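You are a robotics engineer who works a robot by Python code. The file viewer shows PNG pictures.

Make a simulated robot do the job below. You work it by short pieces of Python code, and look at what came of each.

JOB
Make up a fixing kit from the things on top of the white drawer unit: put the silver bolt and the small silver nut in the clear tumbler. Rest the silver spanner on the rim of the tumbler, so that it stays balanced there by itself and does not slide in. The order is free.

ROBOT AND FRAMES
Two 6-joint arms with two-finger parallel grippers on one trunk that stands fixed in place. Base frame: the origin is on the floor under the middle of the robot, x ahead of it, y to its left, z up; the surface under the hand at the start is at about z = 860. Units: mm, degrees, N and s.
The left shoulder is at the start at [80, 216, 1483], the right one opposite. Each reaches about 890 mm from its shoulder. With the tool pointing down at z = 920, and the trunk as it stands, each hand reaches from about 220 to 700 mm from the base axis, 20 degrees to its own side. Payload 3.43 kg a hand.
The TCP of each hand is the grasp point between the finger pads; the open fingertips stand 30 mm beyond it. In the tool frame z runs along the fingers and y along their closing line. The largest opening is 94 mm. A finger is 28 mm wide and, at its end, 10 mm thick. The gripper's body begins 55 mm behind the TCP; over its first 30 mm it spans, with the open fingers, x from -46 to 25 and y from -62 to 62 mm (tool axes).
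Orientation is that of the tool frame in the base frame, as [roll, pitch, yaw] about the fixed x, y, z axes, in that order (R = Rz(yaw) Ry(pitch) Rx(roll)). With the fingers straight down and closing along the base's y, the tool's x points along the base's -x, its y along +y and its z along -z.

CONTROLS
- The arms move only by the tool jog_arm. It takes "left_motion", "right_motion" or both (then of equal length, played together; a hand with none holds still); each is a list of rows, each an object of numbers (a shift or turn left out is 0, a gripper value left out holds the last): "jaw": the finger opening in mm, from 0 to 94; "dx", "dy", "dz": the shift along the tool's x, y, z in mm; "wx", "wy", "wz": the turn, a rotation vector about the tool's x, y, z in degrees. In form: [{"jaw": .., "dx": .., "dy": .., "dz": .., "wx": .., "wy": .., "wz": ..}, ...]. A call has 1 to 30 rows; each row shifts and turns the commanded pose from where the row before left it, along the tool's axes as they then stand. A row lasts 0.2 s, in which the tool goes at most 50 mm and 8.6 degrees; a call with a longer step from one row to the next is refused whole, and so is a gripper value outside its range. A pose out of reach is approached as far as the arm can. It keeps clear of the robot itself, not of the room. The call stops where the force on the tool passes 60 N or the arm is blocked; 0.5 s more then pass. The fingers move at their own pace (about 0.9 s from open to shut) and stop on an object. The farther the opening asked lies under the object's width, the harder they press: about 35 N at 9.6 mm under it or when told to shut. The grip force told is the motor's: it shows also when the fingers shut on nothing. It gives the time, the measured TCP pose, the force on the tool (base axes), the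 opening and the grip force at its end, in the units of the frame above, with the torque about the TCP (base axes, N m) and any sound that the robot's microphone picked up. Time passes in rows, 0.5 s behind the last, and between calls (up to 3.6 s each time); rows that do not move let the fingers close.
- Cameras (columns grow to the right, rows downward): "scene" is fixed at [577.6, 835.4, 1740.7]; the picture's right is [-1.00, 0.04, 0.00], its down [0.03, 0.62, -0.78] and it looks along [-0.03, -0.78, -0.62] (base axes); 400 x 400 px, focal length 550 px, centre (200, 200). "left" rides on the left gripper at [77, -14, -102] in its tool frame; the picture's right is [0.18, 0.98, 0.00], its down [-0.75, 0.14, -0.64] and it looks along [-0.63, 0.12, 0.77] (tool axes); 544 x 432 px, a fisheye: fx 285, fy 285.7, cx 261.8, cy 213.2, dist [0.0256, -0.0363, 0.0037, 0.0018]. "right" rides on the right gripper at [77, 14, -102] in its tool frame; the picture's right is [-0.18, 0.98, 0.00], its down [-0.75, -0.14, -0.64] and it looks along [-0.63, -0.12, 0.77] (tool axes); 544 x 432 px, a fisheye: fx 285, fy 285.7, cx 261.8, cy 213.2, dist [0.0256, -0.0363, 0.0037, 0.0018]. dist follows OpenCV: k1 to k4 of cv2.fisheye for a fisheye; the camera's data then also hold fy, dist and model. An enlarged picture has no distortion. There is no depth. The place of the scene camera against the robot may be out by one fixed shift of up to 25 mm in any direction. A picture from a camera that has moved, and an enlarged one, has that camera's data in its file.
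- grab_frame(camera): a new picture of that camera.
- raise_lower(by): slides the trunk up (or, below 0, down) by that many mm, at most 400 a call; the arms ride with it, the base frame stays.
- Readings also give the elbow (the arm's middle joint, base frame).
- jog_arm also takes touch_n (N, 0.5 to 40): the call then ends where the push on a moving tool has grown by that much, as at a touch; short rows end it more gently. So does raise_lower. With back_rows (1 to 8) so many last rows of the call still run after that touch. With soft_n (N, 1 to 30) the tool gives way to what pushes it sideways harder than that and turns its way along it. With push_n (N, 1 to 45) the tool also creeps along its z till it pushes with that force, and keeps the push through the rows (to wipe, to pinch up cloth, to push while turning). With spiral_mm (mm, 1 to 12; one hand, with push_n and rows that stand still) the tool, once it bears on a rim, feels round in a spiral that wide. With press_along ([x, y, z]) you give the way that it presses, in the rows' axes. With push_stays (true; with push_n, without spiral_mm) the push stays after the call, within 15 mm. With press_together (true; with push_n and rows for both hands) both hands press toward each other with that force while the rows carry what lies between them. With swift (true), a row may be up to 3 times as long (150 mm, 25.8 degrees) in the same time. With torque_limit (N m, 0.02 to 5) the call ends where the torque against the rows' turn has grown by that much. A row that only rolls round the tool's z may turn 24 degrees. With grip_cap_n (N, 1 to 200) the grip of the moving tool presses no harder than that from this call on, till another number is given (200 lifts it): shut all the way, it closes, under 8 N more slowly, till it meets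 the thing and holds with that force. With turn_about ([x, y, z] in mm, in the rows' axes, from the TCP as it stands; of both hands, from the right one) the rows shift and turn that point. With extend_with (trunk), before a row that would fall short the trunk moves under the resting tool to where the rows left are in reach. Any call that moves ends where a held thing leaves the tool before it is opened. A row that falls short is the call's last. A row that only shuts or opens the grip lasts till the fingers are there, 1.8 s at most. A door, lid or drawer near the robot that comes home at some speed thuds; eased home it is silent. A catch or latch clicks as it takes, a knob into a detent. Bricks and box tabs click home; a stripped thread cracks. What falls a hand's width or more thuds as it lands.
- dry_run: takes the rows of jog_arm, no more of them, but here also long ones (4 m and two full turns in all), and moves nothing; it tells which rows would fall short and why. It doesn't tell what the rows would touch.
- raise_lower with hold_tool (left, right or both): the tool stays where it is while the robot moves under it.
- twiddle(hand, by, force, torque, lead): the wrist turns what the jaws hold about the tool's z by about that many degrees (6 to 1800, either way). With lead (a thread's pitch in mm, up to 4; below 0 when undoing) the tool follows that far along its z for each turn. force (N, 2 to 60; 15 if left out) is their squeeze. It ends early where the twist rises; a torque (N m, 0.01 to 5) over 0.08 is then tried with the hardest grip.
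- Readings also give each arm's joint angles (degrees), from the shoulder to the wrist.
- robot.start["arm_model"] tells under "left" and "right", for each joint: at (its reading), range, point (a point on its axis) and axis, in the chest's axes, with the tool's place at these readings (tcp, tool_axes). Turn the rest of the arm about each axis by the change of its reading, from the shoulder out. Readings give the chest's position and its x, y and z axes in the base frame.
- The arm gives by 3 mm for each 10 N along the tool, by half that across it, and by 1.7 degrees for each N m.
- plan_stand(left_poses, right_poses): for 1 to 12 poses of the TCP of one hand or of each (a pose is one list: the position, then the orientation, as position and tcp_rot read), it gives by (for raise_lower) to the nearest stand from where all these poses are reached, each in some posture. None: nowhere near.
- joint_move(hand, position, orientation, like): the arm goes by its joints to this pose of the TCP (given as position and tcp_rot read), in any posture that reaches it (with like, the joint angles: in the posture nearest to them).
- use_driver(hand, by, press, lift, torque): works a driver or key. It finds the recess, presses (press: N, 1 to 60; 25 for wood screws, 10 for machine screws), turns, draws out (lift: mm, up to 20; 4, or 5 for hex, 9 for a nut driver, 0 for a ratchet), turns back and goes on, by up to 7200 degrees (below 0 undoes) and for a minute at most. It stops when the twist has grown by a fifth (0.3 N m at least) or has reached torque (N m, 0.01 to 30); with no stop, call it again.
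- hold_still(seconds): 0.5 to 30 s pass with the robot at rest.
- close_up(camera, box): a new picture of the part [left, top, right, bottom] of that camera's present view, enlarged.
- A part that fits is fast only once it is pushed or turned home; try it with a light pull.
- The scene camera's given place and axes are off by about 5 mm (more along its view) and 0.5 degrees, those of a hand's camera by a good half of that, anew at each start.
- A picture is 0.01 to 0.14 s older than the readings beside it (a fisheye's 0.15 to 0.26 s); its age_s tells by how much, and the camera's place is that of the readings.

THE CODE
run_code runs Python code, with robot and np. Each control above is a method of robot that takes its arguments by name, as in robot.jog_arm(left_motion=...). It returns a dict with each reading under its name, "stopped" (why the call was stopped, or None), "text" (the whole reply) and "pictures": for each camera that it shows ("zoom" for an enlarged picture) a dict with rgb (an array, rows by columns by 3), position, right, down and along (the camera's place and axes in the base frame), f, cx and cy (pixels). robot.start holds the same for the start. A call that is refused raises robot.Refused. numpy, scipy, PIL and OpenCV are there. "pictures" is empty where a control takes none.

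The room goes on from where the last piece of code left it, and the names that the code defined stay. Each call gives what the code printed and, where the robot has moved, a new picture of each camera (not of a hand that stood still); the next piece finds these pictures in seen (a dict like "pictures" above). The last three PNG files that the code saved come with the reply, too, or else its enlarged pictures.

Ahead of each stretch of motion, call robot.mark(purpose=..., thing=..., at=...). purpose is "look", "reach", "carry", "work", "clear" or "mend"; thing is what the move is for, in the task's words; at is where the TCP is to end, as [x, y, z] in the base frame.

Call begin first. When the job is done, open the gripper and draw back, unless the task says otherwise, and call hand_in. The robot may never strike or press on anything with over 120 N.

Request:
begin()

```text
The code runs in /workdir/runs/start0.
t: 0.0
left_position: [683.3, 216.0, 1170.4]
left_tcp_rot: [-180.0, 0.0, -179.9]
left_ft_force: [-0.7, 0.3, -0.7]
left_ft_torque: [-0.01, 0.04, 0.01]
left_gripper_width: 94.1
left_grasp_force: 0.1
left_joint angles: [0.0, 49.3, 0.0, 65.9, 0.0, -115.2, 0.1]
left_elbow: [378.5, 215.7, 1273.2]
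right_position: [681.2, -216.4, 1163.5]
right_tcp_rot: [-180.0, 0.0, 180.0]
right_ft_force: [0.0, 0.0, 0.7]
right_ft_torque: [0.0, -0.02, 0.0]
right_gripper_width: 94.0
right_grasp_force: 0.1
right_joint angles: [0.0, 48.8, 0.0, 65.3, 0.0, -114.1, 0.0]
right_elbow: [377.7, -215.4, 1269.7]
trunk travel left (down, up): [-814.0, 26.0]
chest position: [0.1, 0.3, 1482.5]
chest axes: [[1.0, 0.0, -0.0004], [0.0, 1.0, 0.0], [0.0004, 0.0, 1.0]]
at 0 s; pictures: scene, right, left
```

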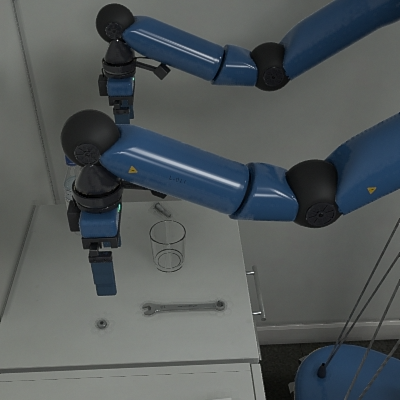

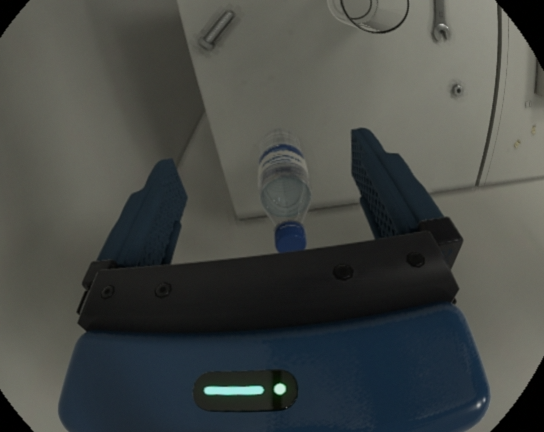

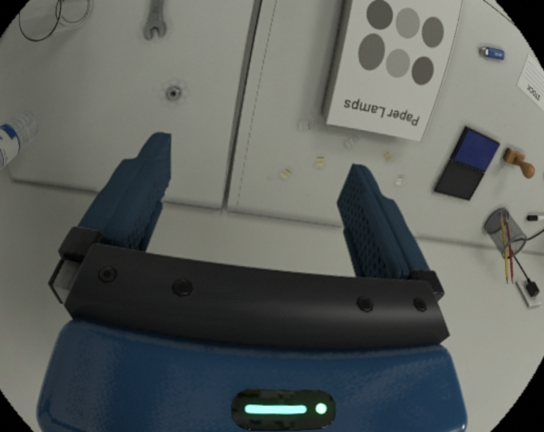

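```python
import numpy as np, cv2
from PIL import Image
print(robot.start.keys())
for k,v in robot.start['pictures'].items():
    print(k,{a:(b if a!='rgb' else b.shape) for a,b in v.items()})
print(robot.start['arm_model'])
z=robot.close_up(camera='scene',box=[80,180,260,360])
print(z['text'])
print({a:(b if a!='rgb' else b.shape) for a,b in z['pictures']['zoom'].items()})
Zs=z['pictures']['zoom']
```

```text
dict_keys(['stopped', 'text', 't', 'left_position', 'left_tcp_rot', 'left_ft_force', 'left_ft_torque', 'left_gripper_width', 'left_grasp_force', 'left_joint angles', 'left_elbow', 'right_position', 'right_tcp_rot', 'right_ft_force', 'right_ft_torque', 'right_gripper_width', 'right_grasp_force', 'right_joint angles', 'right_elbow', 'trunk travel left (down, up)', 'chest position', 'chest axes', 'pictures', 'arm_model'])
scene {'position': array([ 577.6,  835.4, 1740.7]), 'right': array([-0.999 ,  0.0436,  0.    ]), 'down': array([ 0.0272,  0.623 , -0.7817]), 'along': array([-0.0341, -0.781 , -0.6236]), 'f': 549.5, 'cx': 200.0, 'cy': 200.0, 'age_s': 0.033, 'rgb': (400, 400, 3)}
right {'position': array([ 604.6, -201.7, 1264.3]), 'right': array([ 1.863e-01,  9.825e-01, -4.000e-04]), 'down': array([ 0.7529, -0.1424,  0.6425]), 'along': array([ 0.6312, -0.12  , -0.7663]), 'f': 285.0, 'cx': 261.8, 'cy': 213.2, 'fy': 285.7, 'dist': array([ 0.0256, -0.0363,  0.0037,  0.0018]), 'model': 'fisheye', 'age_s': 0.163, 'rgb': (432, 544, 3)}
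left {'position': array([ 605.4,  201.4, 1272.5]), 'right': array([-1.855e-01,  9.827e-01, -9.000e-04]), 'down': array([0.7524, 0.1426, 0.6431]), 'along': array([ 0.6321,  0.1186, -0.7658]), 'f': 285.0, 'cx': 261.8, 'cy': 213.2, 'fy': 285.7, 'dist': array([ 0.0256, -0.0363,  0.0037,  0.0018]), 'model': 'fisheye', 'age_s': 0.248, 'rgb': (432, 544, 3)}
{'left': {'at': [0.0, 49.3, 0.0, 65.88, 0.03, -115.17, 0.09], 'range': [[-107.0, 107.0], [-66.0, 124.0], [0.0, 0.0], [2.0, 147.0], [-164.0, 164.0], [-115.0, 115.0], [-172.0, 172.0]], 'point': [[79.4, 215.6, 102.1], [79.5, 215.6, 0.2], [161.9, 215.6, -70.6], [378.5, 215.6, -208.0], [486.2, 215.6, -198.2], [681.6, 215.6, -106.3], [681.6, 215.6, -176.3]], 'axis': [[-0.0004, 0.0, 1.0], [0.0, -1.0, 0.0], [0.0, 0.0, 0.0], [0.0, -1.0, 0.0], [-0.9049, 0.0, -0.4257], [-0.0002, -1.0, 0.0005], [-0.0005, 0.0005, 1.0]], 'slides': [False, False, False, False, False, False, False], 'tcp': [681.7, 215.5, -311.3], 'tool_axes': [[-1.0, -0.0013, -0.0005], [-0.0013, 1.0, -0.0005], [0.0005, -0.0005, -1.0]]}, 'right': {'at': [0.0, 48.8, 0.0, 65.3, 0.0, -114.1, 0.02], 'range': [[-107.0, 107.0], [-66.0, 124.0], [0.0, 0.0], [2.0, 147.0], [-164.0, 164.0], [-115.0, 115.0], [-172.0, 172.0]], 'point': [[79.4, -215.6, 102.1], [79.5, -215.6, 0.2], [161.3, -215.6, -71.4], [376.6, -215.6, -210.5], [484.5, -215.6, -202.8], [681.6, -215.6, -114.6], [681.6, -215.6, -184.6]], 'axis': [[0.0004, 0.0, -1.0], [0.0, -1.0, 0.0], [0.0, 0.0, 0.0], [0.0, -1.0, 0.0], [0.9127, 0.0, 0.4086], [0.0, -1.0, 0.0], [0.0004, 0.0, -1.0]], 'slides': [False, False, False, False, False, False, False], 'tcp': [681.7, -215.6, -319.6], 'tool_axes': [[-1.0, 0.0004, -0.0004], [0.0004, 1.0, 0.0], [0.0004, 0.0, -1.0]]}}
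2.22 times; it has an f, cx and cy of its own
{'position': array([ 577.6,  835.4, 1740.7]), 'right': array([-0.999 ,  0.0436,  0.    ]), 'down': array([ 0.0272,  0.623 , -0.7817]), 'along': array([-0.0341, -0.781 , -0.6236]), 'f': 1221.1, 'cx': 266.7, 'cy': 44.4, 'age_s': 0.033, 'rgb': (400, 400, 3)}
at 0 s; pictures: 002_zoom.png
```

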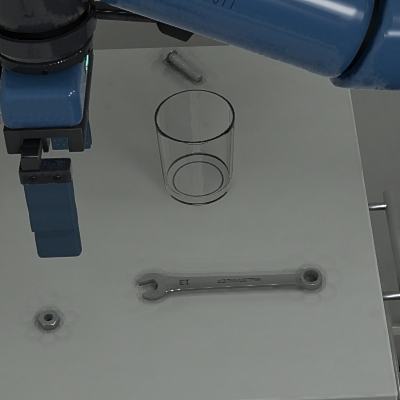

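```python
import os
def zoom(cam,box):
    z=robot.close_up(camera=cam,box=box)
    return z['pictures']['zoom']
def sv(p,name,s=1):
    im=Image.fromarray(p['rgb'] if isinstance(p,dict) else p)
    if s!=1: im=im.resize((int(im.width*s),int(im.height*s)),Image.LANCZOS)
    im.save(name)
def desc(p): return {a:(b if a!='rgb' else b.shape) for a,b in p.items()}
Z={}
Z['s_glass']=zoom('scene',[132,208,202,278])
Z['s_bolt']=zoom('scene',[130,178,197,245])
Z['s_sp']=zoom('scene',[135,260,235,360])
Z['s_nut']=zoom('scene',[68,290,135,357])
for k in Z: print(k,desc(Z[k]))
sv(Z['s_glass'],'a.png',2);sv(Z['s_bolt'],'b.png',2);sv(Z['s_sp'],'c.png',2)
```

```text
s_glass {'position': array([ 577.6,  835.4, 1740.7]), 'right': array([-0.999 ,  0.0436,  0.    ]), 'down': array([ 0.0272,  0.623 , -0.7817]), 'along': array([-0.0341, -0.781 , -0.6236]), 'f': 3140.0, 'cx': 388.6, 'cy': -45.7, 'age_s': 0.033, 'rgb': (400, 400, 3)}
s_bolt {'position': array([ 577.6,  835.4, 1740.7]), 'right': array([-0.999 ,  0.0436,  0.    ]), 'down': array([ 0.0272,  0.623 , -0.7817]), 'along': array([-0.0341, -0.781 , -0.6236]), 'f': 3280.6, 'cx': 417.9, 'cy': 131.3, 'age_s': 0.033, 'rgb': (400, 400, 3)}
s_sp {'position': array([ 577.6,  835.4, 1740.7]), 'right': array([-0.999 ,  0.0436,  0.    ]), 'down': array([ 0.0272,  0.623 , -0.7817]), 'along': array([-0.0341, -0.781 , -0.6236]), 'f': 2198.0, 'cx': 260.0, 'cy': -240.0, 'age_s': 0.033, 'rgb': (400, 400, 3)}
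s_nut {'position': array([ 577.6,  835.4, 1740.7]), 'right': array([-0.999 ,  0.0436,  0.    ]), 'down': array([ 0.0272,  0.623 , -0.7817]), 'along': array([-0.0341, -0.781 , -0.6236]), 'f': 3280.6, 'cx': 788.1, 'cy': -537.3, 'age_s': 0.033, 'rgb': (400, 400, 3)}
at 0 s; pictures: a.png, b.png, c.png
```

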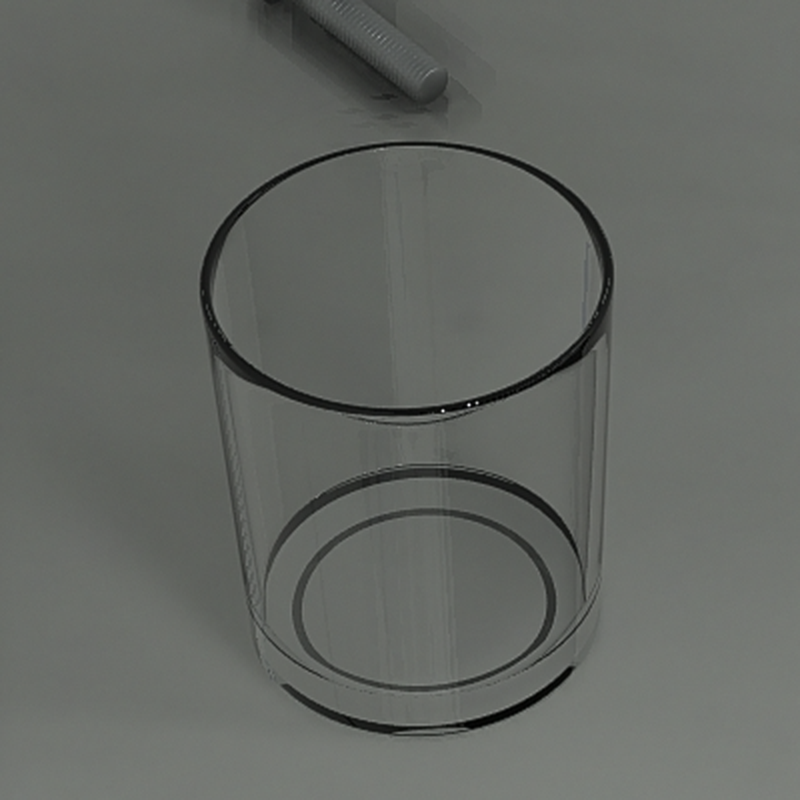

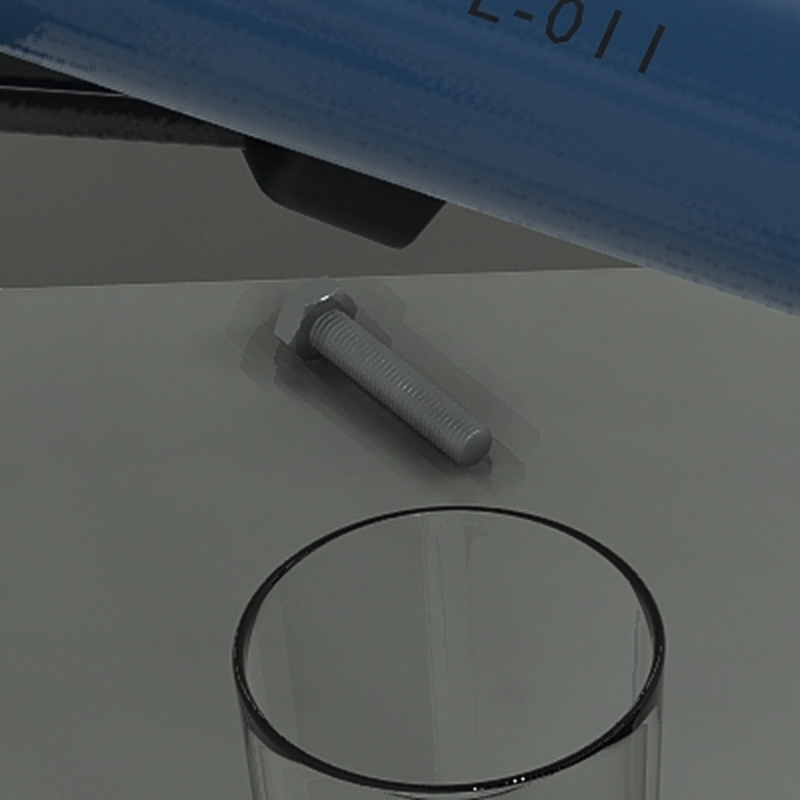

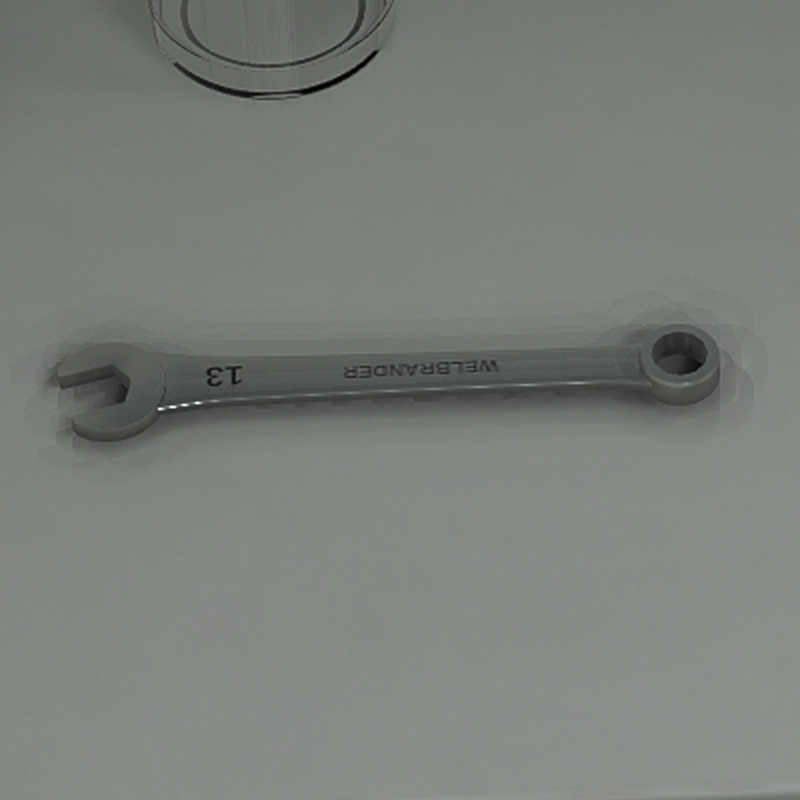

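```python
Z['r_bolt']=zoom('right',[180,0,260,64])
Z['r_nut']=zoom('right',[420,60,500,124])
Z['l_nut']=zoom('left',[134,60,214,124])
Z['r_glass']=zoom('right',[310,0,470,127])
Z['l_glass']=zoom('left',[10,0,180,135])
for k in Z:
    if k[0]!='s':print(k,desc(Z[k]))
sv(Z['r_bolt'],'a.png',1.5);sv(Z['r_nut'],'b.png',1.5);sv(Z['l_nut'],'c.png',1.5)
```

```text
r_bolt {'position': array([ 604.6, -201.7, 1264.3]), 'right': array([ 1.863e-01,  9.825e-01, -4.000e-04]), 'down': array([ 0.7529, -0.1424,  0.6425]), 'along': array([ 0.6312, -0.12  , -0.7663]), 'f': 1420.1, 'cx': 537.6, 'cy': 1356.5, 'age_s': 0.163, 'rgb': (544, 544, 3)}
r_nut {'position': array([ 604.6, -201.7, 1264.3]), 'right': array([ 1.863e-01,  9.825e-01, -4.000e-04]), 'down': array([ 0.7529, -0.1424,  0.6425]), 'along': array([ 0.6312, -0.12  , -0.7663]), 'f': 818.7, 'cx': -524.7, 'cy': 762.0, 'age_s': 0.163, 'rgb': (544, 544, 3)}
l_nut {'position': array([ 605.4,  201.4, 1272.5]), 'right': array([-1.855e-01,  9.827e-01, -9.000e-04]), 'down': array([0.7524, 0.1426, 0.6431]), 'along': array([ 0.6321,  0.1186, -0.7658]), 'f': 1506.6, 'cx': 806.8, 'cy': 999.1, 'age_s': 0.248, 'rgb': (544, 544, 3)}
r_glass {'position': array([ 604.6, -201.7, 1264.3]), 'right': array([ 1.863e-01,  9.825e-01, -4.000e-04]), 'down': array([ 0.7529, -0.1424,  0.6425]), 'along': array([ 0.6312, -0.12  , -0.7663]), 'f': 516.6, 'cx': -90.9, 'cy': 676.9, 'age_s': 0.163, 'rgb': (544, 544, 3)}
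l_glass {'position': array([ 605.4,  201.4, 1272.5]), 'right': array([-1.855e-01,  9.827e-01, -9.000e-04]), 'down': array([0.7524, 0.1426, 0.6431]), 'along': array([ 0.6321,  0.1186, -0.7658]), 'f': 293.0, 'cx': 628.1, 'cy': 628.1, 'age_s': 0.248, 'rgb': (544, 544, 3)}
at 0 s; pictures: a.png, b.png, c.png
```

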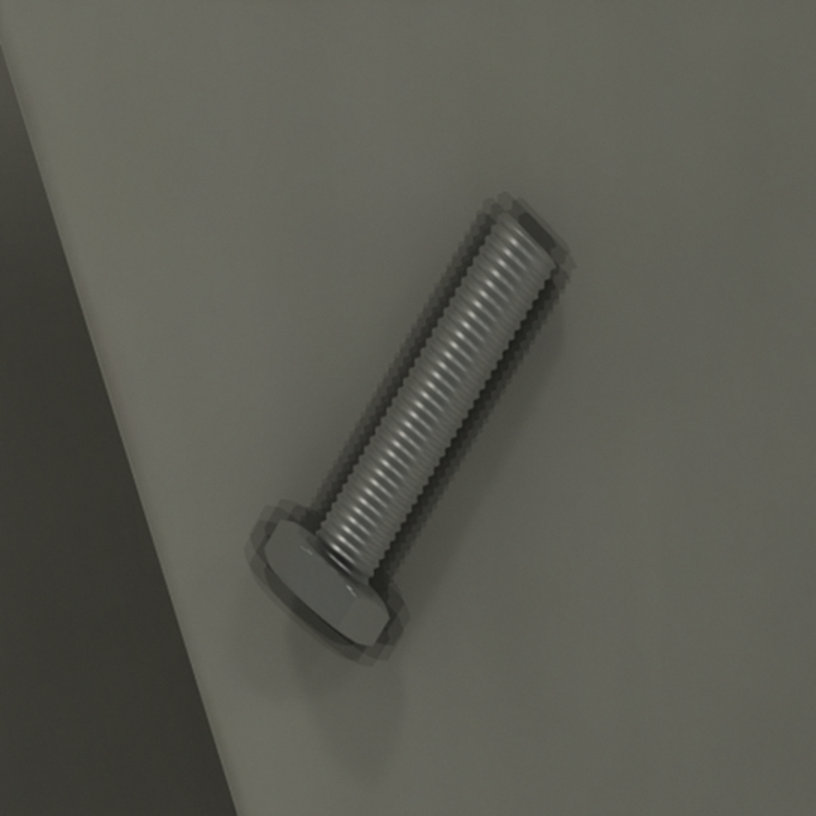

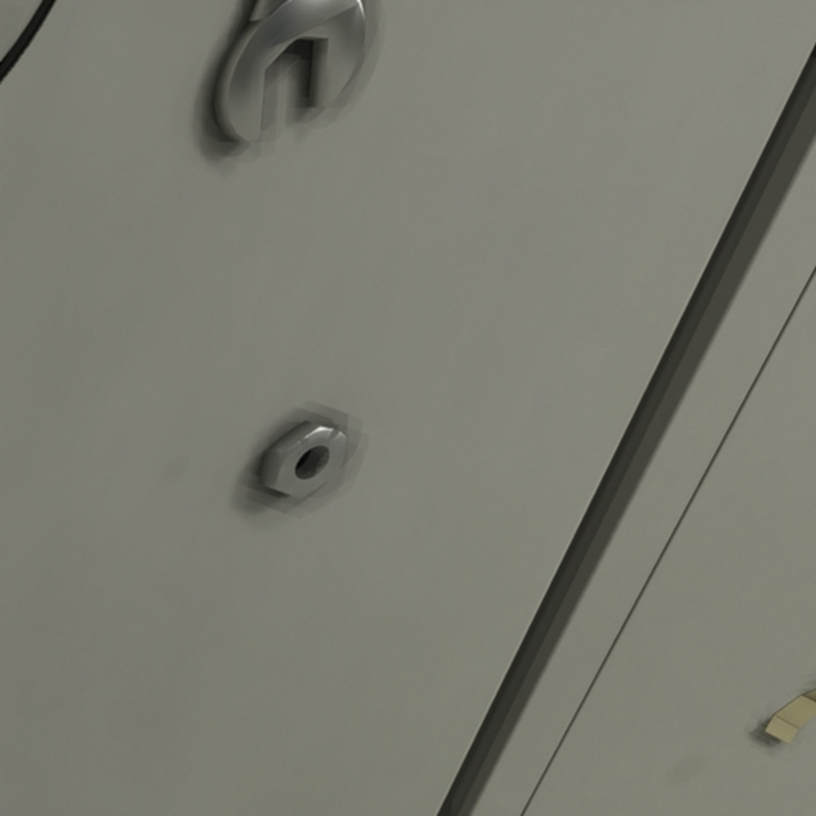

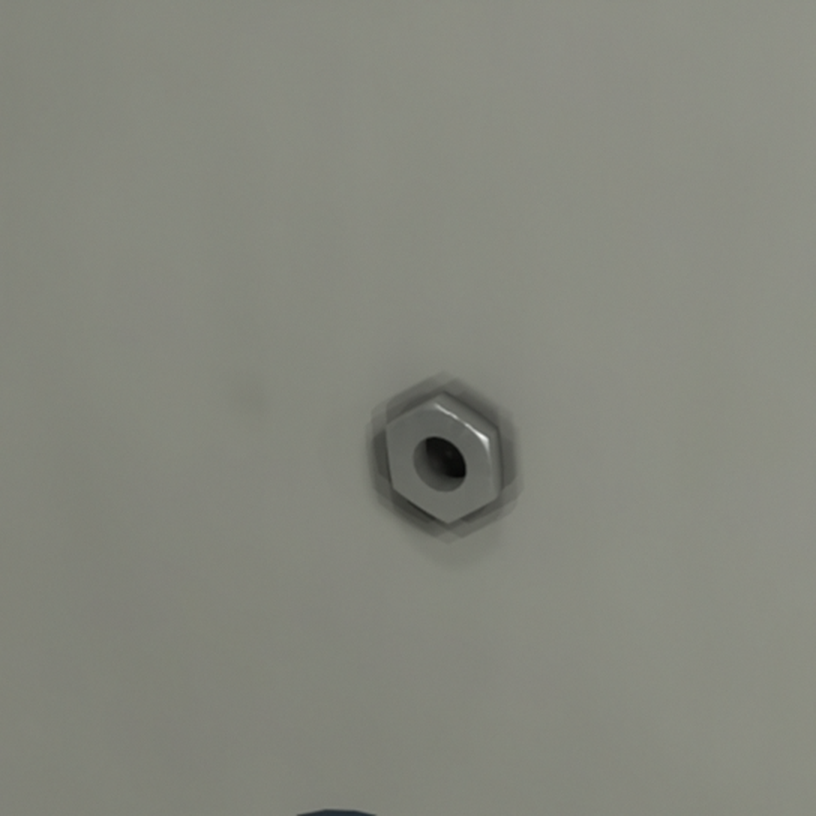

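```python
sv(Z['s_nut'],'a.png',2);sv(Z['r_glass'],'b.png',1.5);sv(Z['l_glass'],'c.png',1.5)
```

```text
at 0 s; pictures: a.png, b.png, c.png
```

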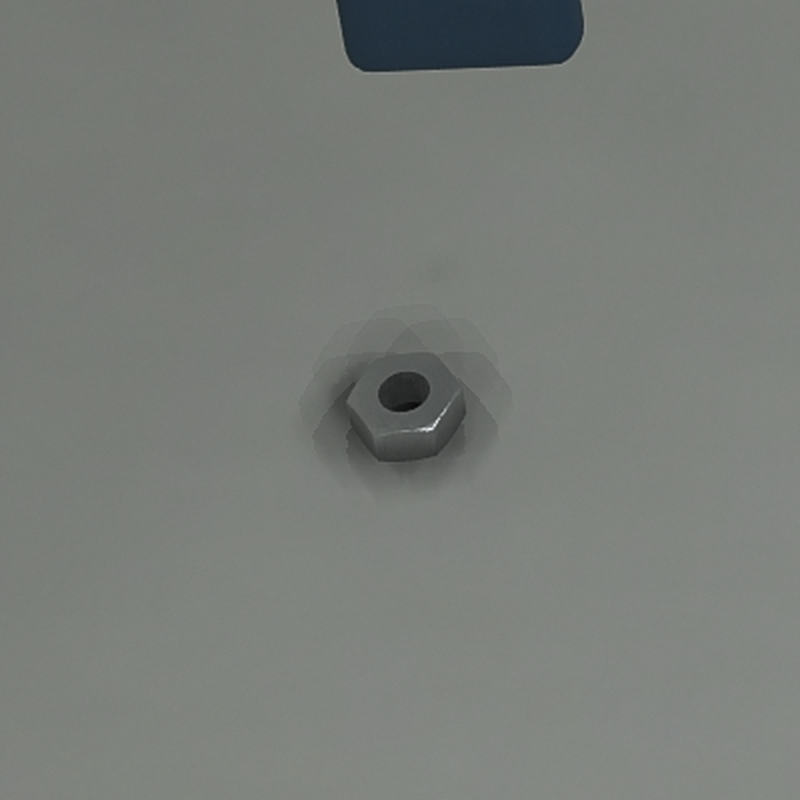

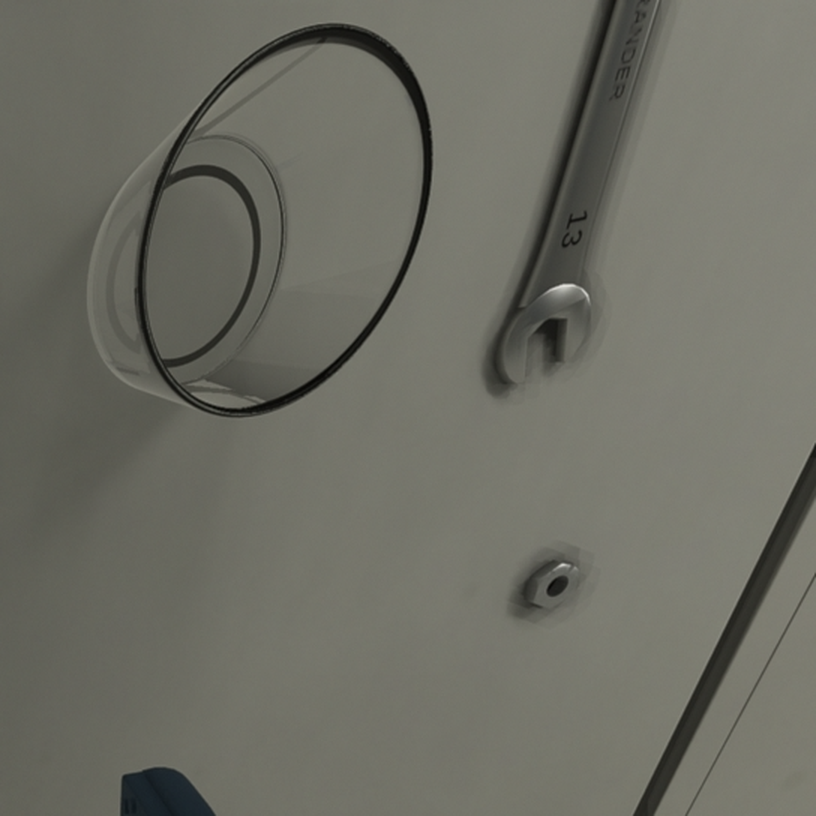

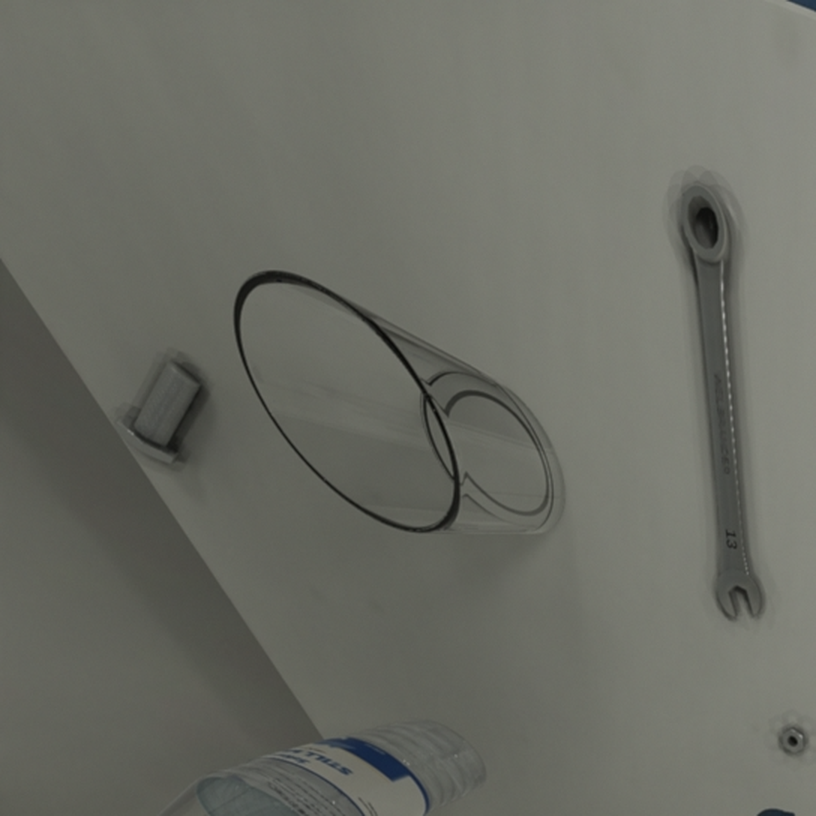

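```python
def ray(p,u,v):
    if p.get('model')=='fisheye':
        K=np.array([[p['f'],0,p['cx']],[0,p['fy'],p['cy']],[0,0,1]])
        x,y=cv2.fisheye.undistortPoints(np.array([[[u,v]]],float),K,np.array(p['dist'],float))[0,0]
    else:
        x,y=(u-p['cx'])/p['f'],(v-p['cy'])/p['f']
    d=np.array(p['along'])+x*np.array(p['right'])+y*np.array(p['down'])
    return np.array(p['position'],float),d/np.linalg.norm(d)
def proj(p,X):
    X=np.atleast_2d(X)-p['position']
    c=np.stack([X@p['right'],X@p['down'],X@p['along']],1)
    if p.get('model')=='fisheye':
        K=np.array([[p['f'],0,p['cx']],[0,p['fy'],p['cy']],[0,0,1]])
        return cv2.fisheye.distortPoints((c[:,:2]/c[:,2:])[None],K,np.array(p['dist'],float))[0]
    return c[:,:2]/c[:,2:]*p['f']+[p['cx'],p['cy']]
def tri(rs):
    A=np.zeros((3,3));b=np.zeros(3)
    for o,d in rs:
        M=np.eye(3)-np.outer(d,d);A+=M;b+=M@o
    X=np.linalg.solve(A,b)
    return X.round(1),[round(float(np.linalg.norm((np.eye(3)-np.outer(d,d))@(X-o))),1) for o,d in rs]
def onz(r,z):
    o,d=r; return (o+d*(z-o[2])/d[2]).round(1)
R=lambda k,u,v,s: ray(Z[k],u/s,v/s)
nut=[R('l_nut',440,464,1.5),R('r_nut',312,463,1.5),R('s_nut',404,391,2)]
print('nut',tri(nut[:2]),tri(nut))
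# jaw's inner vertex
sp=[R('l_glass',738,587,1.5),R('r_nut',296,39,1.5),R('s_sp',130,378,2)]
print('spjaw',tri(sp[:2]),tri(sp))
bt=[R('l_glass',183,375,1.5),R('r_bolt',532,240,1.5),R('s_bolt',474,446,2)]
print('bolt tip',tri(bt[:2]),tri(bt))
for z in (865,870):
  print(z,[onz(r,z) for r in nut],[onz(r,z) for r in sp],[onz(r,z) for r in bt])
print('ring',onz(R('l_glass',704,222,1.5),868),onz(R('s_sp',678,353,2),868))
```

```text
nut (array([739.1,  94. , 868.3]), [0.1, 0.1]) (array([744.7, 100.8, 851.5]), [10.9, 4.7, 8.6])
spjaw (array([640.1,  57.9, 865.4]), [0.3, 0.3]) (array([643. ,  63.3, 850. ]), [10.4, 4.3, 9.1])
bolt tip (array([ 598.6, -239.5,  873.9]), [2.2, 2.2]) (array([ 601.5, -242.1,  851.7]), [14.7, 5.5, 15.8])
865 [array([740.3,  93.1, 865. ]), array([740.2,  96.5, 865. ]), array([742.7, 122.7, 865. ])] [array([640.4,  57.7, 865. ]), array([639.8,  58.1, 865. ]), array([645.1,  87.1, 865. ])] [array([ 600.7, -249.2,  865. ]), array([ 596.3, -240.4,  865. ]), array([ 607.1, -203.8,  865. ])]
870 [array([738.6,  94.5, 870. ]), array([738.5,  92.7, 870. ]), array([741.7, 126.8, 870. ])] [array([639.9,  59.5, 870. ]), array([639.4,  54.8, 870. ]), array([644.7,  91.3, 870. ])] [array([ 600.8, -243.7,  870. ]), array([ 596.4, -239.9,  870. ]), array([ 606.9, -197.9,  870. ])]
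ring [494.2  57.4 868. ] [504.3  87.5 868. ]
at 0 s; pictures: none, as the robot has not moved
```

```python
from scipy.optimize import least_squares
# scene shift
P=[tri(nut[:2])[0],tri(sp[:2])[0],tri(bt[:2])[0]]
rs=[nut[2],sp[2],bt[2]]
def f(s): return np.concatenate([(np.eye(3)-np.outer(d,d))@(X-o-s) for X,(o,d) in zip(P,rs)]+[0.1*s])
sh=least_squares(f,np.zeros(3));print(sh.x,sh.fun.round(1))
# rim points (dark ring centre line)
rp={'r_glass':[(330,33),(400,66),(428,150),(413,245),(365,333),(300,394),(235,411),(170,382),(142,300),(153,210),(190,125),(255,58)],
    'l_glass':[(272,276),(238,315),(255,385),(300,455),(360,507),(420,529),(455,505),(452,450),(420,385),(375,327),(320,289)]}
def fitrim(rp,Z,s=1.5,x0=[600,-60,950,37]):
    def f(x):
        return np.array([np.hypot(*(( (lambda o,d:o+d*(x[2]-o[2])/d[2])(*ray(Z[k],u/s,v/s)))[:2]-x[:2]))-x[3] for k in rp for u,v in rp[k]])
    r=least_squares(f,x0);return r.x.round(1),r.fun.round(1)
print(fitrim(rp,Z))
# bolt
for nm,(u,v) in dict(tip=(532,240),neck=(345,555),head=(325,585),headend=(316,605)).items(): print(nm,onz(R('r_bolt',u,v,1.5),868))
print('shank width',np.linalg.norm(onz(R('r_bolt',410,378,1.5),868)-onz(R('r_bolt',467,425,1.5),868)))
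print('head',onz(R('r_bolt',275,535,1.5),870),onz(R('r_bolt',381,631,1.5),870))
# nut corners
for uv in [(437,402),(487,441),(494,497),(449,523),(393,485),(387,428)]: print('nutc',onz(R('l_nut',*uv,1.5),868.3))
```

```text
[-8.74054516 -3.04201722 34.05984421] [-0.7 -0.4  0.2  1.2  1.6 -1.2 -0.7 -1.2  1.4 -0.9 -0.3  3.4]
(array([600.9, -81.1, 954.7,  38.4]), array([-0.2,  0. ,  0.1, -0.3, -1.1, -0.9, -1.3, -0.5, -0.5, -0.4,  0.3,
        0.1, -0.7,  0. ,  0.7,  1.5,  0.5,  0.6,  1. ,  0.9,  0.1,  0.7,
       -0.8]))
tip [ 596.4 -240.1  868. ]
neck [ 626.8 -278.1  868. ]
head [ 629.9 -282.4  868. ]
headend [ 632.1 -284.6  868. ]
shank width 9.54829827770373
head [ 622.3 -287.4  870. ] [ 637.  -275.4  870. ]
nutc [729.4  93.8 868.3]
nutc [734.  101.9 868.3]
nutc [742.9 102.9 868.3]
nutc [748.7  95.2 868.3]
nutc [744.1  86.1 868.3]
nutc [735.   85.5 868.3]
at 0 s; pictures: none, as the robot has not moved
```

```python
Z['l_fa']=zoom('left',[40,120,220,320])
Z['l_fb']=zoom('left',[300,140,480,320])
Z['s_grip']=zoom('scene',[45,190,160,305])
sv(Z['l_fa'],'a.png',1.5);sv(Z['l_fb'],'b.png',1.5);sv(Z['s_grip'],'c.png',2)
```

```text
at 0 s; pictures: a.png, b.png, c.png
```

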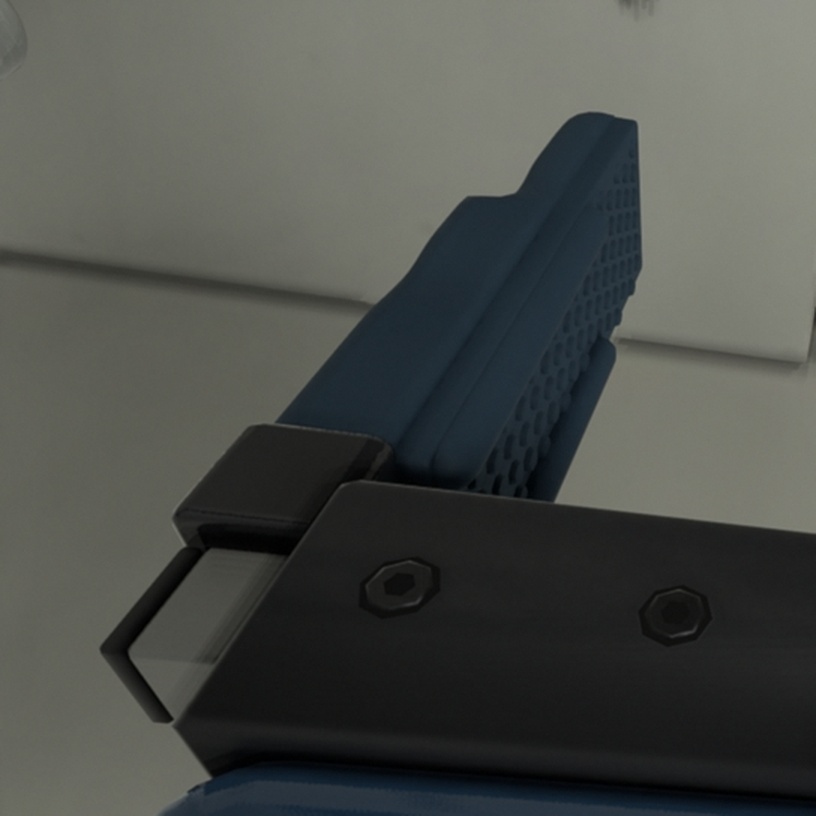

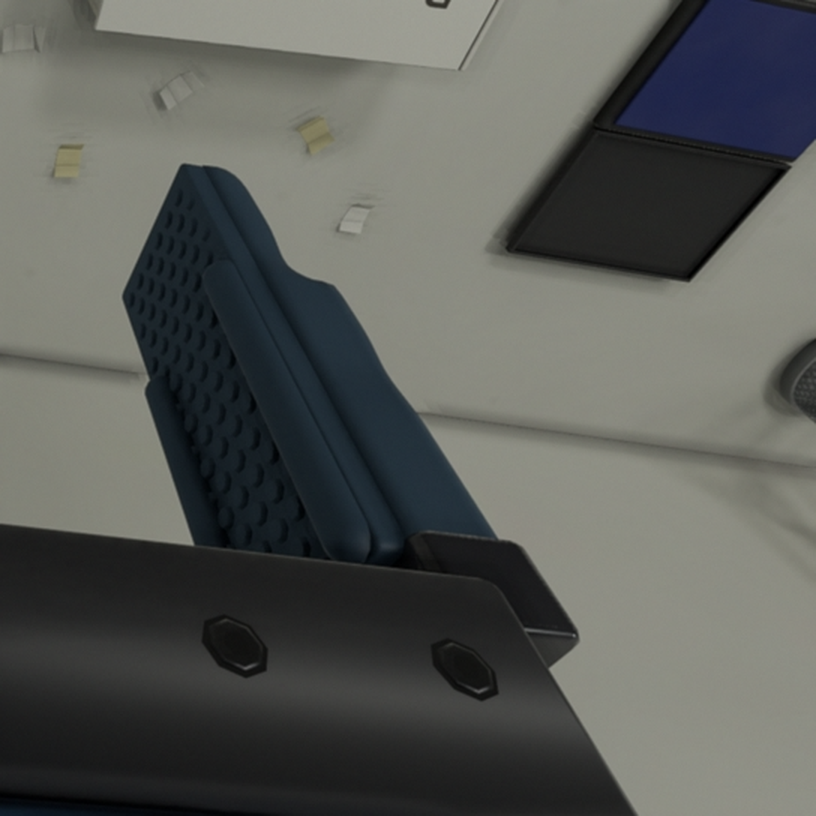

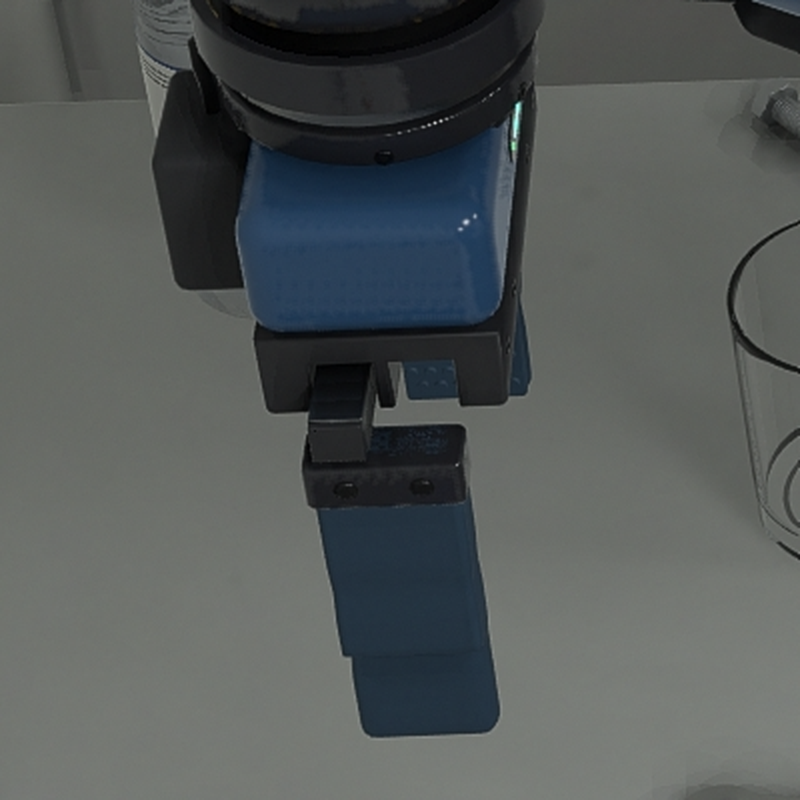

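```python
from scipy.spatial.transform import Rotation as Ro
def pose(r,h): return np.array(r[h+'_position'],float),Ro.from_euler('xyz',r[h+'_tcp_rot'],degrees=True)
pL,RL=pose(robot.start,'left');pR,RR=pose(robot.start,'right')
def ontoolx(p,u,v,P,Rm,x):
    o,d=ray(p,u,v);o=Rm.inv().apply(o-P);d=Rm.inv().apply(d)
    return (o+d*(x-o[0])/d[0]).round(1)
for uv in [(636,122),(590,113),(565,125),(517,195),(468,197),(420,255),(385,298),(278,420),(250,428),(175,515),(598,207),(470,485)]:
    print(uv,ontoolx(Z['l_fa'],uv[0]/1.5,uv[1]/1.5,pL,RL,14))
for uv in [(183,165),(225,168),(290,268),(333,286),(385,372),(495,537),(515,543),(578,635),(208,270),(335,555)]:
    print(uv,ontoolx(Z['l_fb'],uv[0]/1.5,uv[1]/1.5,pL,RL,14))
# tumbler's bottom rings, right camera
for nm,pts in dict(outer=[(88,300),(95,340),(125,382),(100,230),(130,175)],ring2=[(215,134),(265,160),(286,225),(270,300),(235,355)],ring1=[(200,170),(245,195),(257,245),(235,315),(175,361)]).items():
    for z in (860,865,870,875):
        print(nm,z,[round(float(np.hypot(*(onz(R('r_glass',u,v,1.5),z)[:2]-[600.9,-81.1]))),1) for u,v in pts])
# bottle
print('bottle base',onz(ray(robot.start['pictures']['right'],282,150),862), 'cap', onz(ray(robot.start['pictures']['right'],290,240),1070))
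print('edge',[onz(ray(robot.start['pictures']['right'],*uv),860) for uv in [(178,0),(205,110),(237,218),(350,205),(480,185),(497,0)]])
```

```text
(636, 122) [ 14.  -48.9  26.5]
(590, 113) [ 14.  -55.9  26.9]
(565, 125) [ 14.  -58.   21.6]
(517, 195) [ 14.  -57.4   0.2]
(468, 197) [ 14.  -62.7  -2.2]
(420, 255) [ 14.  -62.6 -16. ]
(385, 298) [ 14.  -62.5 -24.7]
(278, 420) [ 14.  -62.9 -44.1]
(250, 428) [ 14.  -64.5 -45.5]
(175, 515) [ 14.  -64.4 -55.7]
(598, 207) [ 14.  -47.2   0.4]
(470, 485) [ 14.  -44.3 -48.9]
(183, 165) [14.  47.3 27.2]
(225, 168) [14.  54.9 28.7]
(290, 268) [14.  56.2  1.6]
(333, 286) [14.  61.6 -1.2]
(385, 372) [ 14.   61.3 -18.8]
(495, 537) [ 14.   62.1 -43.6]
(515, 543) [ 14.   64.1 -44.1]
(578, 635) [ 14.   64.5 -54.5]
(208, 270) [14.  42.9 -2.2]
(335, 555) [ 14.   42.3 -48.5]
outer 860 [32.6, 32.6, 33.5, 33.3, 34.7]
outer 865 [33.7, 33.7, 34.0, 34.1, 35.0]
outer 870 [34.8, 34.7, 34.5, 35.0, 35.4]
outer 875 [35.9, 35.6, 35.0, 35.8, 35.8]
ring2 860 [36.0, 38.0, 39.3, 38.6, 37.3]
ring2 865 [35.1, 36.5, 37.4, 36.7, 35.9]
ring2 870 [34.2, 34.8, 35.4, 34.8, 34.6]
ring2 875 [33.5, 33.3, 33.4, 33.0, 33.3]
ring1 860 [27.2, 28.7, 29.2, 28.1, 25.4]
ring1 865 [26.5, 27.1, 27.3, 26.6, 25.1]
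ring1 870 [25.9, 25.6, 25.5, 25.1, 25.0]
ring1 875 [25.4, 24.1, 23.6, 23.6, 24.8]
bottle base [ 814.5 -209.3  862. ] cap [ 803.  -211.5 1070. ]
edge [array([ 557.7, -305.4,  860. ]), array([ 726.3, -310.7,  860. ]), array([ 940.5, -313.1,  860. ]), array([948.6, -99.9, 860. ]), array([947.1, 200.2, 860. ]), array([570.1, 188.9, 860. ])]
at 0 s; pictures: none, as the robot has not moved
```

```python
G=np.array([600.9,-81.1])
LP=[[739,94,891,180,0,184],[739,94,1010,180,0,184],[601,-81,1020,180,0,180],[601,-81,912,180,0,180],[568,57,891,180,0,180]]
RP=[[615,-262,891,180,0,128.7],[615,-262,1020,180,0,128.7],[601,-81,1020,180,0,128.7],[601,-81,912,180,0,128.7]]
r=robot.plan_stand(left_poses=LP,right_poses=RP);print(r['text'])
r=robot.plan_stand(right_poses=RP);print(r['text'])
r=robot.plan_stand(left_poses=LP[2:]);print(r['text'])
def Rdown(yaw): return Ro.from_euler('xyz',[180,0,yaw],degrees=True)
def rows_from(p0,R0,poses,jaws=None):
    rows=[];p,Rm=np.array(p0,float),R0
    for i,(q,Q) in enumerate(poses):
        d=Rm.inv().apply(np.array(q)-p);w=(Rm.inv()*Q).as_rotvec(degrees=True)
        row=dict(dx=float(d[0]),dy=float(d[1]),dz=float(d[2]),wx=float(w[0]),wy=float(w[1]),wz=float(w[2]))
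        if jaws is not None and jaws[i] is not None: row['jaw']=float(jaws[i])
        rows.append(row);p,Rm=np.array(q,float),Q
    return rows
print(robot.dry_run(right_motion=rows_from(pR,RR,[(q[:3],Rdown(q[5])) for q in [RP[1],RP[0],RP[1],RP[2],RP[3]]]))['text'])
print(robot.dry_run(left_motion=rows_from(pL,RL,[(q[:3],Rdown(q[5])) for q in [LP[1],LP[0],LP[1]]]))['text'])
```

```text
by: None
by: None
by: None
every row is in reach
left hand would fall short: row 1, 2, 3 (row 1: the arm is stretched; short by 60.0 mm and 1.0 degrees; the last pose is in reach with the trunk moved by -150.0 mm; with extend_with the robot looks for a place from which the rows are in reach)
at 0 s; pictures: scene
```

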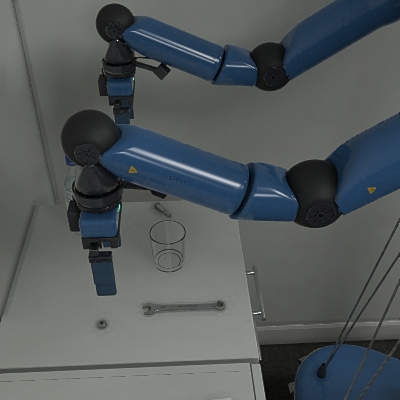

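```python
for q in LP: 
    r=robot.plan_stand(left_poses=[[float(a) for a in q]]);print('L',q,r['text'])
for q in RP: 
    r=robot.plan_stand(right_poses=[[float(a) for a in q]]);print('R',q,r['text'])
print({k:v for k,v in r.items() if k!='pictures'})
```

```text
L [739, 94, 891, 180, 0, 184] by: None
L [739, 94, 1010, 180, 0, 184] by: None
L [601, -81, 1020, 180, 0, 180] by: -100.0
L [601, -81, 912, 180, 0, 180] by: -200.0
L [568, 57, 891, 180, 0, 180] by: -100.0
R [615, -262, 891, 180, 0, 128.7] by: -200.0
R [615, -262, 1020, 180, 0, 128.7] by: 0.0
R [601, -81, 1020, 180, 0, 128.7] by: 0.0
R [601, -81, 912, 180, 0, 128.7] by: -100.0
{'stopped': None, 'text': 'by: -100.0', 'by': -100.0}
at 0 s; pictures: scene
```

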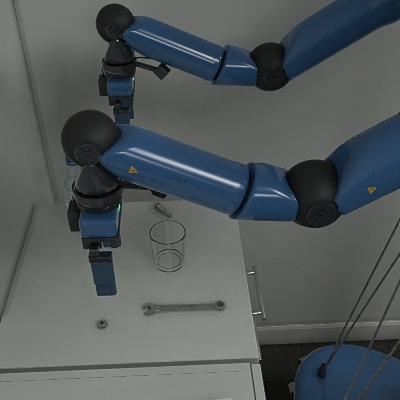

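```python
AM=robot.start['arm_model']
def fk(h,q,T):
    m=AM[h];p=np.array(m['tcp']);Rm=Ro.from_matrix(np.array(m['tool_axes']).T);el=np.array(m['point'][3])
    for i in range(6,-1,-1):
        if i==2: continue
        rr=Ro.from_rotvec(np.array(m['axis'][i])*np.radians(q[i]-m['at'][i]));c=np.array(m['point'][i])
        p=c+rr.apply(p-c);Rm=rr*Rm
    return p+[0,0,1482.5+T],Rm
def ik(h,p,Q,T,q0=None):
    q0=np.array(q0 if q0 is not None else AM[h]['at'],float)
    def f(q):
        a,b=fk(h,q,T);return np.r_[a-p,(b.inv()*Q).as_rotvec()*300,q[2]]
    r=least_squares(f,q0);return r.x.round(0),round(float(np.linalg.norm(r.fun)),1)
def Rt(yaw,tilt): return Rdown(yaw)*Ro.from_euler('y',-tilt,degrees=True)
print(Rt(180,15).apply([0,0,1]))
for T in (-100,-130,-160):
    print('T',T)
    for nm,h,p,Q in [('bolt','right',[615,-262,891],Rdown(128.7)),('boltup','right',[615,-262,990],Rdown(128.7)),('over','right',[601,-81,1005],Rdown(150)),('in','right',[601,-81,915],Rdown(150)),
                 ('nut','left',[737,94,893],Rt(184,15)),('nut20','left',[734,94,893],Rt(184,20)),('over','left',[601,-81,1005],Rdown(170)),('in','left',[601,-81,912],Rdown(170)),('sp','left',[568,57,891],Rdown(180)),('spup','left',[568,57,1000],Rdown(180))]:
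        print(nm,h,ik(h,np.array(p),Q,T))
```

```text
[ 2.58819045e-01  8.65956056e-17 -9.65925826e-01]
T -100
bolt right (array([  5.,  31.,   0.,  67.,  -0., -98.,  46.]), 0.0)
boltup right (array([   5.,   34.,   -0.,   80.,   -0., -114.,   46.]), 0.0)
over right (array([ -14.,   35.,   -0.,   81.,    0., -116.,   44.]), 0.0)
in right (array([ -14.,   31.,   -0.,   70.,    0., -102.,   44.]), 0.0)
nut left (array([-12.,  56.,  -0.,  19.,  -5., -61.,  17.]), 0.0)
nut20 left (array([-12.,  46.,   0.,  38.,  -6., -64.,  18.]), 0.0)
over left (array([ -30.,   46.,    0.,   61.,    0., -106.,   20.]), 0.0)
in left (array([-30.,  45.,  -0.,  45.,   0., -90.,  20.]), 0.0)
sp left (array([ -18.,   26.,   -0.,   74.,    0., -100.,   18.]), 0.0)
spup left (array([ -18.,   30.,   -0.,   87.,    0., -118.,   18.]), 0.0)
T -130
bolt right (array([   5.,   31.,    0.,   72.,   -0., -103.,   46.]), 0.0)
boltup right (array([   5.,   35.,    0.,   83.,   -0., -118.,   46.]), 0.0)
over right (array([ -14.,   36.,   -0.,   84.,    0., -120.,   44.]), 0.0)
in right (array([ -14.,   32.,   -0.,   75.,    0., -107.,   44.]), 0.0)
nut left (array([-12.,  51.,   0.,  35.,  -4., -71.,  17.]), 0.0)
nut20 left (array([-12.,  44.,  -0.,  46.,  -6., -71.,  17.]), 0.0)
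over left (array([ -30.,   47.,   -0.,   64.,    0., -111.,   20.]), 0.0)
in left (array([-30.,  44.,   0.,  52.,   0., -96.,  20.]), 0.0)
sp left (array([ -18.,   27.,    0.,   78.,    0., -106.,   18.]), 0.0)
spup left (array([ -18.,   32.,   -0.,   90.,    0., -122.,   18.]), 0.0)
T -160
bolt right (array([   5.,   32.,   -0.,   76.,   -0., -108.,   46.]), 0.0)
boltup right (array([   5.,   37.,   -0.,   85.,   -0., -122.,   46.]), 0.0)
over right (array([ -14.,   39.,    0.,   86.,    0., -124.,   44.]), 0.0)
in right (array([ -14.,   33.,    0.,   78.,    0., -111.,   44.]), 0.0)
nut left (array([-12.,  49.,   0.,  43.,  -4., -78.,  16.]), 0.0)
nut20 left (array([-12.,  44.,   0.,  52.,  -6., -77.,  17.]), 0.0)
over left (array([ -30.,   49.,   -0.,   66.,    0., -115.,   20.]), 0.0)
in left (array([ -30.,   45.,   -0.,   57.,    0., -101.,   20.]), 0.0)
sp left (array([ -18.,   28.,   -0.,   82.,    0., -110.,   18.]), 0.0)
spup left (array([ -18.,   35.,    0.,   92.,    0., -127.,   18.]), 0.0)
at 0 s; pictures: none, as the robot has not moved
```

```python
from scipy.interpolate import CubicSpline, PchipInterpolator
from scipy.spatial.transform import Slerp
ST={'last':robot.start}
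def path(h,wps,jaw=None,v=35,w=7.0,jawspan=(0,1),nmin=3,start=None):
    """smooth eased path through waypoints [(pos,Rot)], peak step v mm / w deg a row"""
    p0,R0=start if start is not None else pose(ST['last'],h)
    P=np.array([p0]+[np.array(a,float) for a,b in wps]);Q=Ro.concatenate([R0]+[b for a,b in wps])
    seg=[max(np.linalg.norm(P[i+1]-P[i])/v,np.degrees((Q[i].inv()*Q[i+1]).magnitude())/w,1e-3) for i in range(len(P)-1)]
    s=np.r_[0,np.cumsum(seg)];fp=PchipInterpolator(s,P);fq=Slerp(s,Q)
    n=max(nmin,int(np.ceil(s[-1]))+1)
    while True:
        k=np.arange(n)+0.5;ramp=min(2.5,n/2);vel=np.minimum(1,np.minimum(k,n-k)/ramp+0.1)
        u=np.clip(np.cumsum(vel)/vel.sum()*s[-1],0,s[-1])
        poses=[(fp(a),fq(a)) for a in u]
        jw=None
        if jaw is not None:
            j0=ST['last'][h+'_gripper_width'];jw=[float(np.clip(j0+(jaw-j0)*np.clip(((i+1)/n-jawspan[0])/(jawspan[1]-jawspan[0]),0,1),0,94)) for i in range(n)]
        rows=rows_from(p0,R0,poses,jw)
        if max(np.linalg.norm([r['dx'],r['dy'],r['dz']]) for r in rows)<=min(49,v*1.15) and max(np.linalg.norm([r['wx'],r['wy'],r['wz']]) for r in rows)<=8.4: break
        n+=1
    return rows
def show(r,h):
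    print('stopped',r['stopped'],{k:v for k,v in r.items() if k.startswith(h) or k in('t','chest position') or 'sound' in k})
def jog(h,rows,**kw):
    r=robot.jog_arm(**{h+'_motion':rows},**kw);ST['last']=r;print(r['text']) if r['stopped'] else show(r,h);return r
tgt=[614.3,-262.4,945]
rows=path('right',[([622,-257,1010],Rdown(135)),(tgt,Rdown(128.7))],jaw=40,jawspan=(0,0.6))
print(len(rows),robot.dry_run(right_motion=rows)['text'])
robot.mark(purpose='reach',thing='silver bolt',at=[614.3,-262.4,892])
r=jog('right',rows)
print(r['text'])
```

```text
10 every row is in reach
stopped None {'t': 2.5, 'right_position': [615.5, -261.2, 943.0], 'right_tcp_rot': [179.8, 0.0, 128.7], 'right_ft_force': [0.0, 0.4, -0.8], 'right_ft_torque': [0.02, 0.02, 0.01], 'right_gripper_width': 40.2, 'right_grasp_force': 0.0, 'right_joint angles': [5.0, 31.1, 0.0, 57.9, 0.2, -88.9, 46.3], 'right_elbow': [298.1, -233.6, 1192.9], "right joints allow a turn about the tool's z of": [120.0, -210.0], 'chest position': [-0.0, 0.3, 1482.5]}
t: 2.5
left_position: [682.9, 216.1, 1170.3]
left_tcp_rot: [-180.0, 0.0, -179.9]
left_ft_force: [0.1, -0.7, -0.5]
left_ft_torque: [0.0, 0.0, 0.0]
left_gripper_width: 94.1
left_grasp_force: 0.0
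left_joint angles: [0.0, 49.2, 0.0, 66.0, 0.0, -115.2, 0.1]
left_elbow: [378.5, 215.7, 1273.2]
right_position: [615.5, -261.2, 943.0]
right_tcp_rot: [179.8, 0.0, 128.7]
right_ft_force: [0.0, 0.4, -0.8]
right_ft_torque: [0.02, 0.02, 0.01]
right_gripper_width: 40.2
right_grasp_force: 0.0
right_joint angles: [5.0, 31.1, 0.0, 57.9, 0.2, -88.9, 46.3]
right_elbow: [298.1, -233.6, 1192.9]
right joints allow a turn about the tool's z of: [120.0, -210.0]
trunk travel left (down, up): [-814.0, 26.0]
chest position: [-0.0, 0.3, 1482.5]
chest axes: [[1.0, 0.0, -0.0003], [0.0, 1.0, 0.0], [0.0003, 0.0, 1.0]]
at 2 s; pictures: scene, right
```

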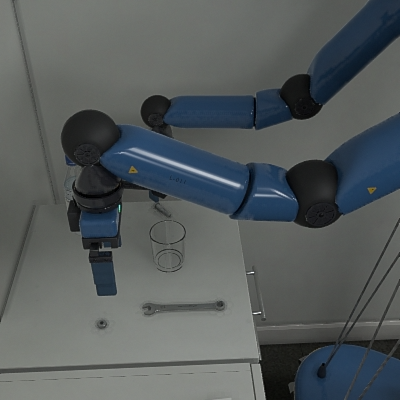

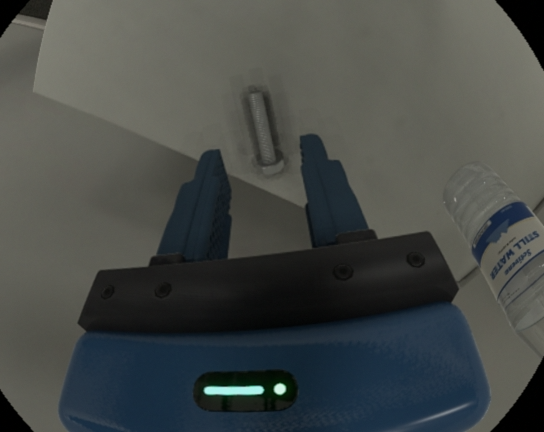

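```python
Z['r_bolt2']=zoom('right',[190,70,340,200]);sv(Z['r_bolt2'],'a.png',1.5);print(desc(Z['r_bolt2']))
```

```text
{'position': array([ 578.2, -193.2, 1044.8]), 'right': array([0.8822, 0.4708, 0.0027]), 'down': array([ 0.3602, -0.6784,  0.6404]), 'along': array([ 0.3034, -0.5639, -0.768 ]), 'f': 926.0, 'cx': 259.5, 'cy': 552.9, 'age_s': 0.186, 'rgb': (544, 544, 3)}
at 2 s; pictures: a.png
```

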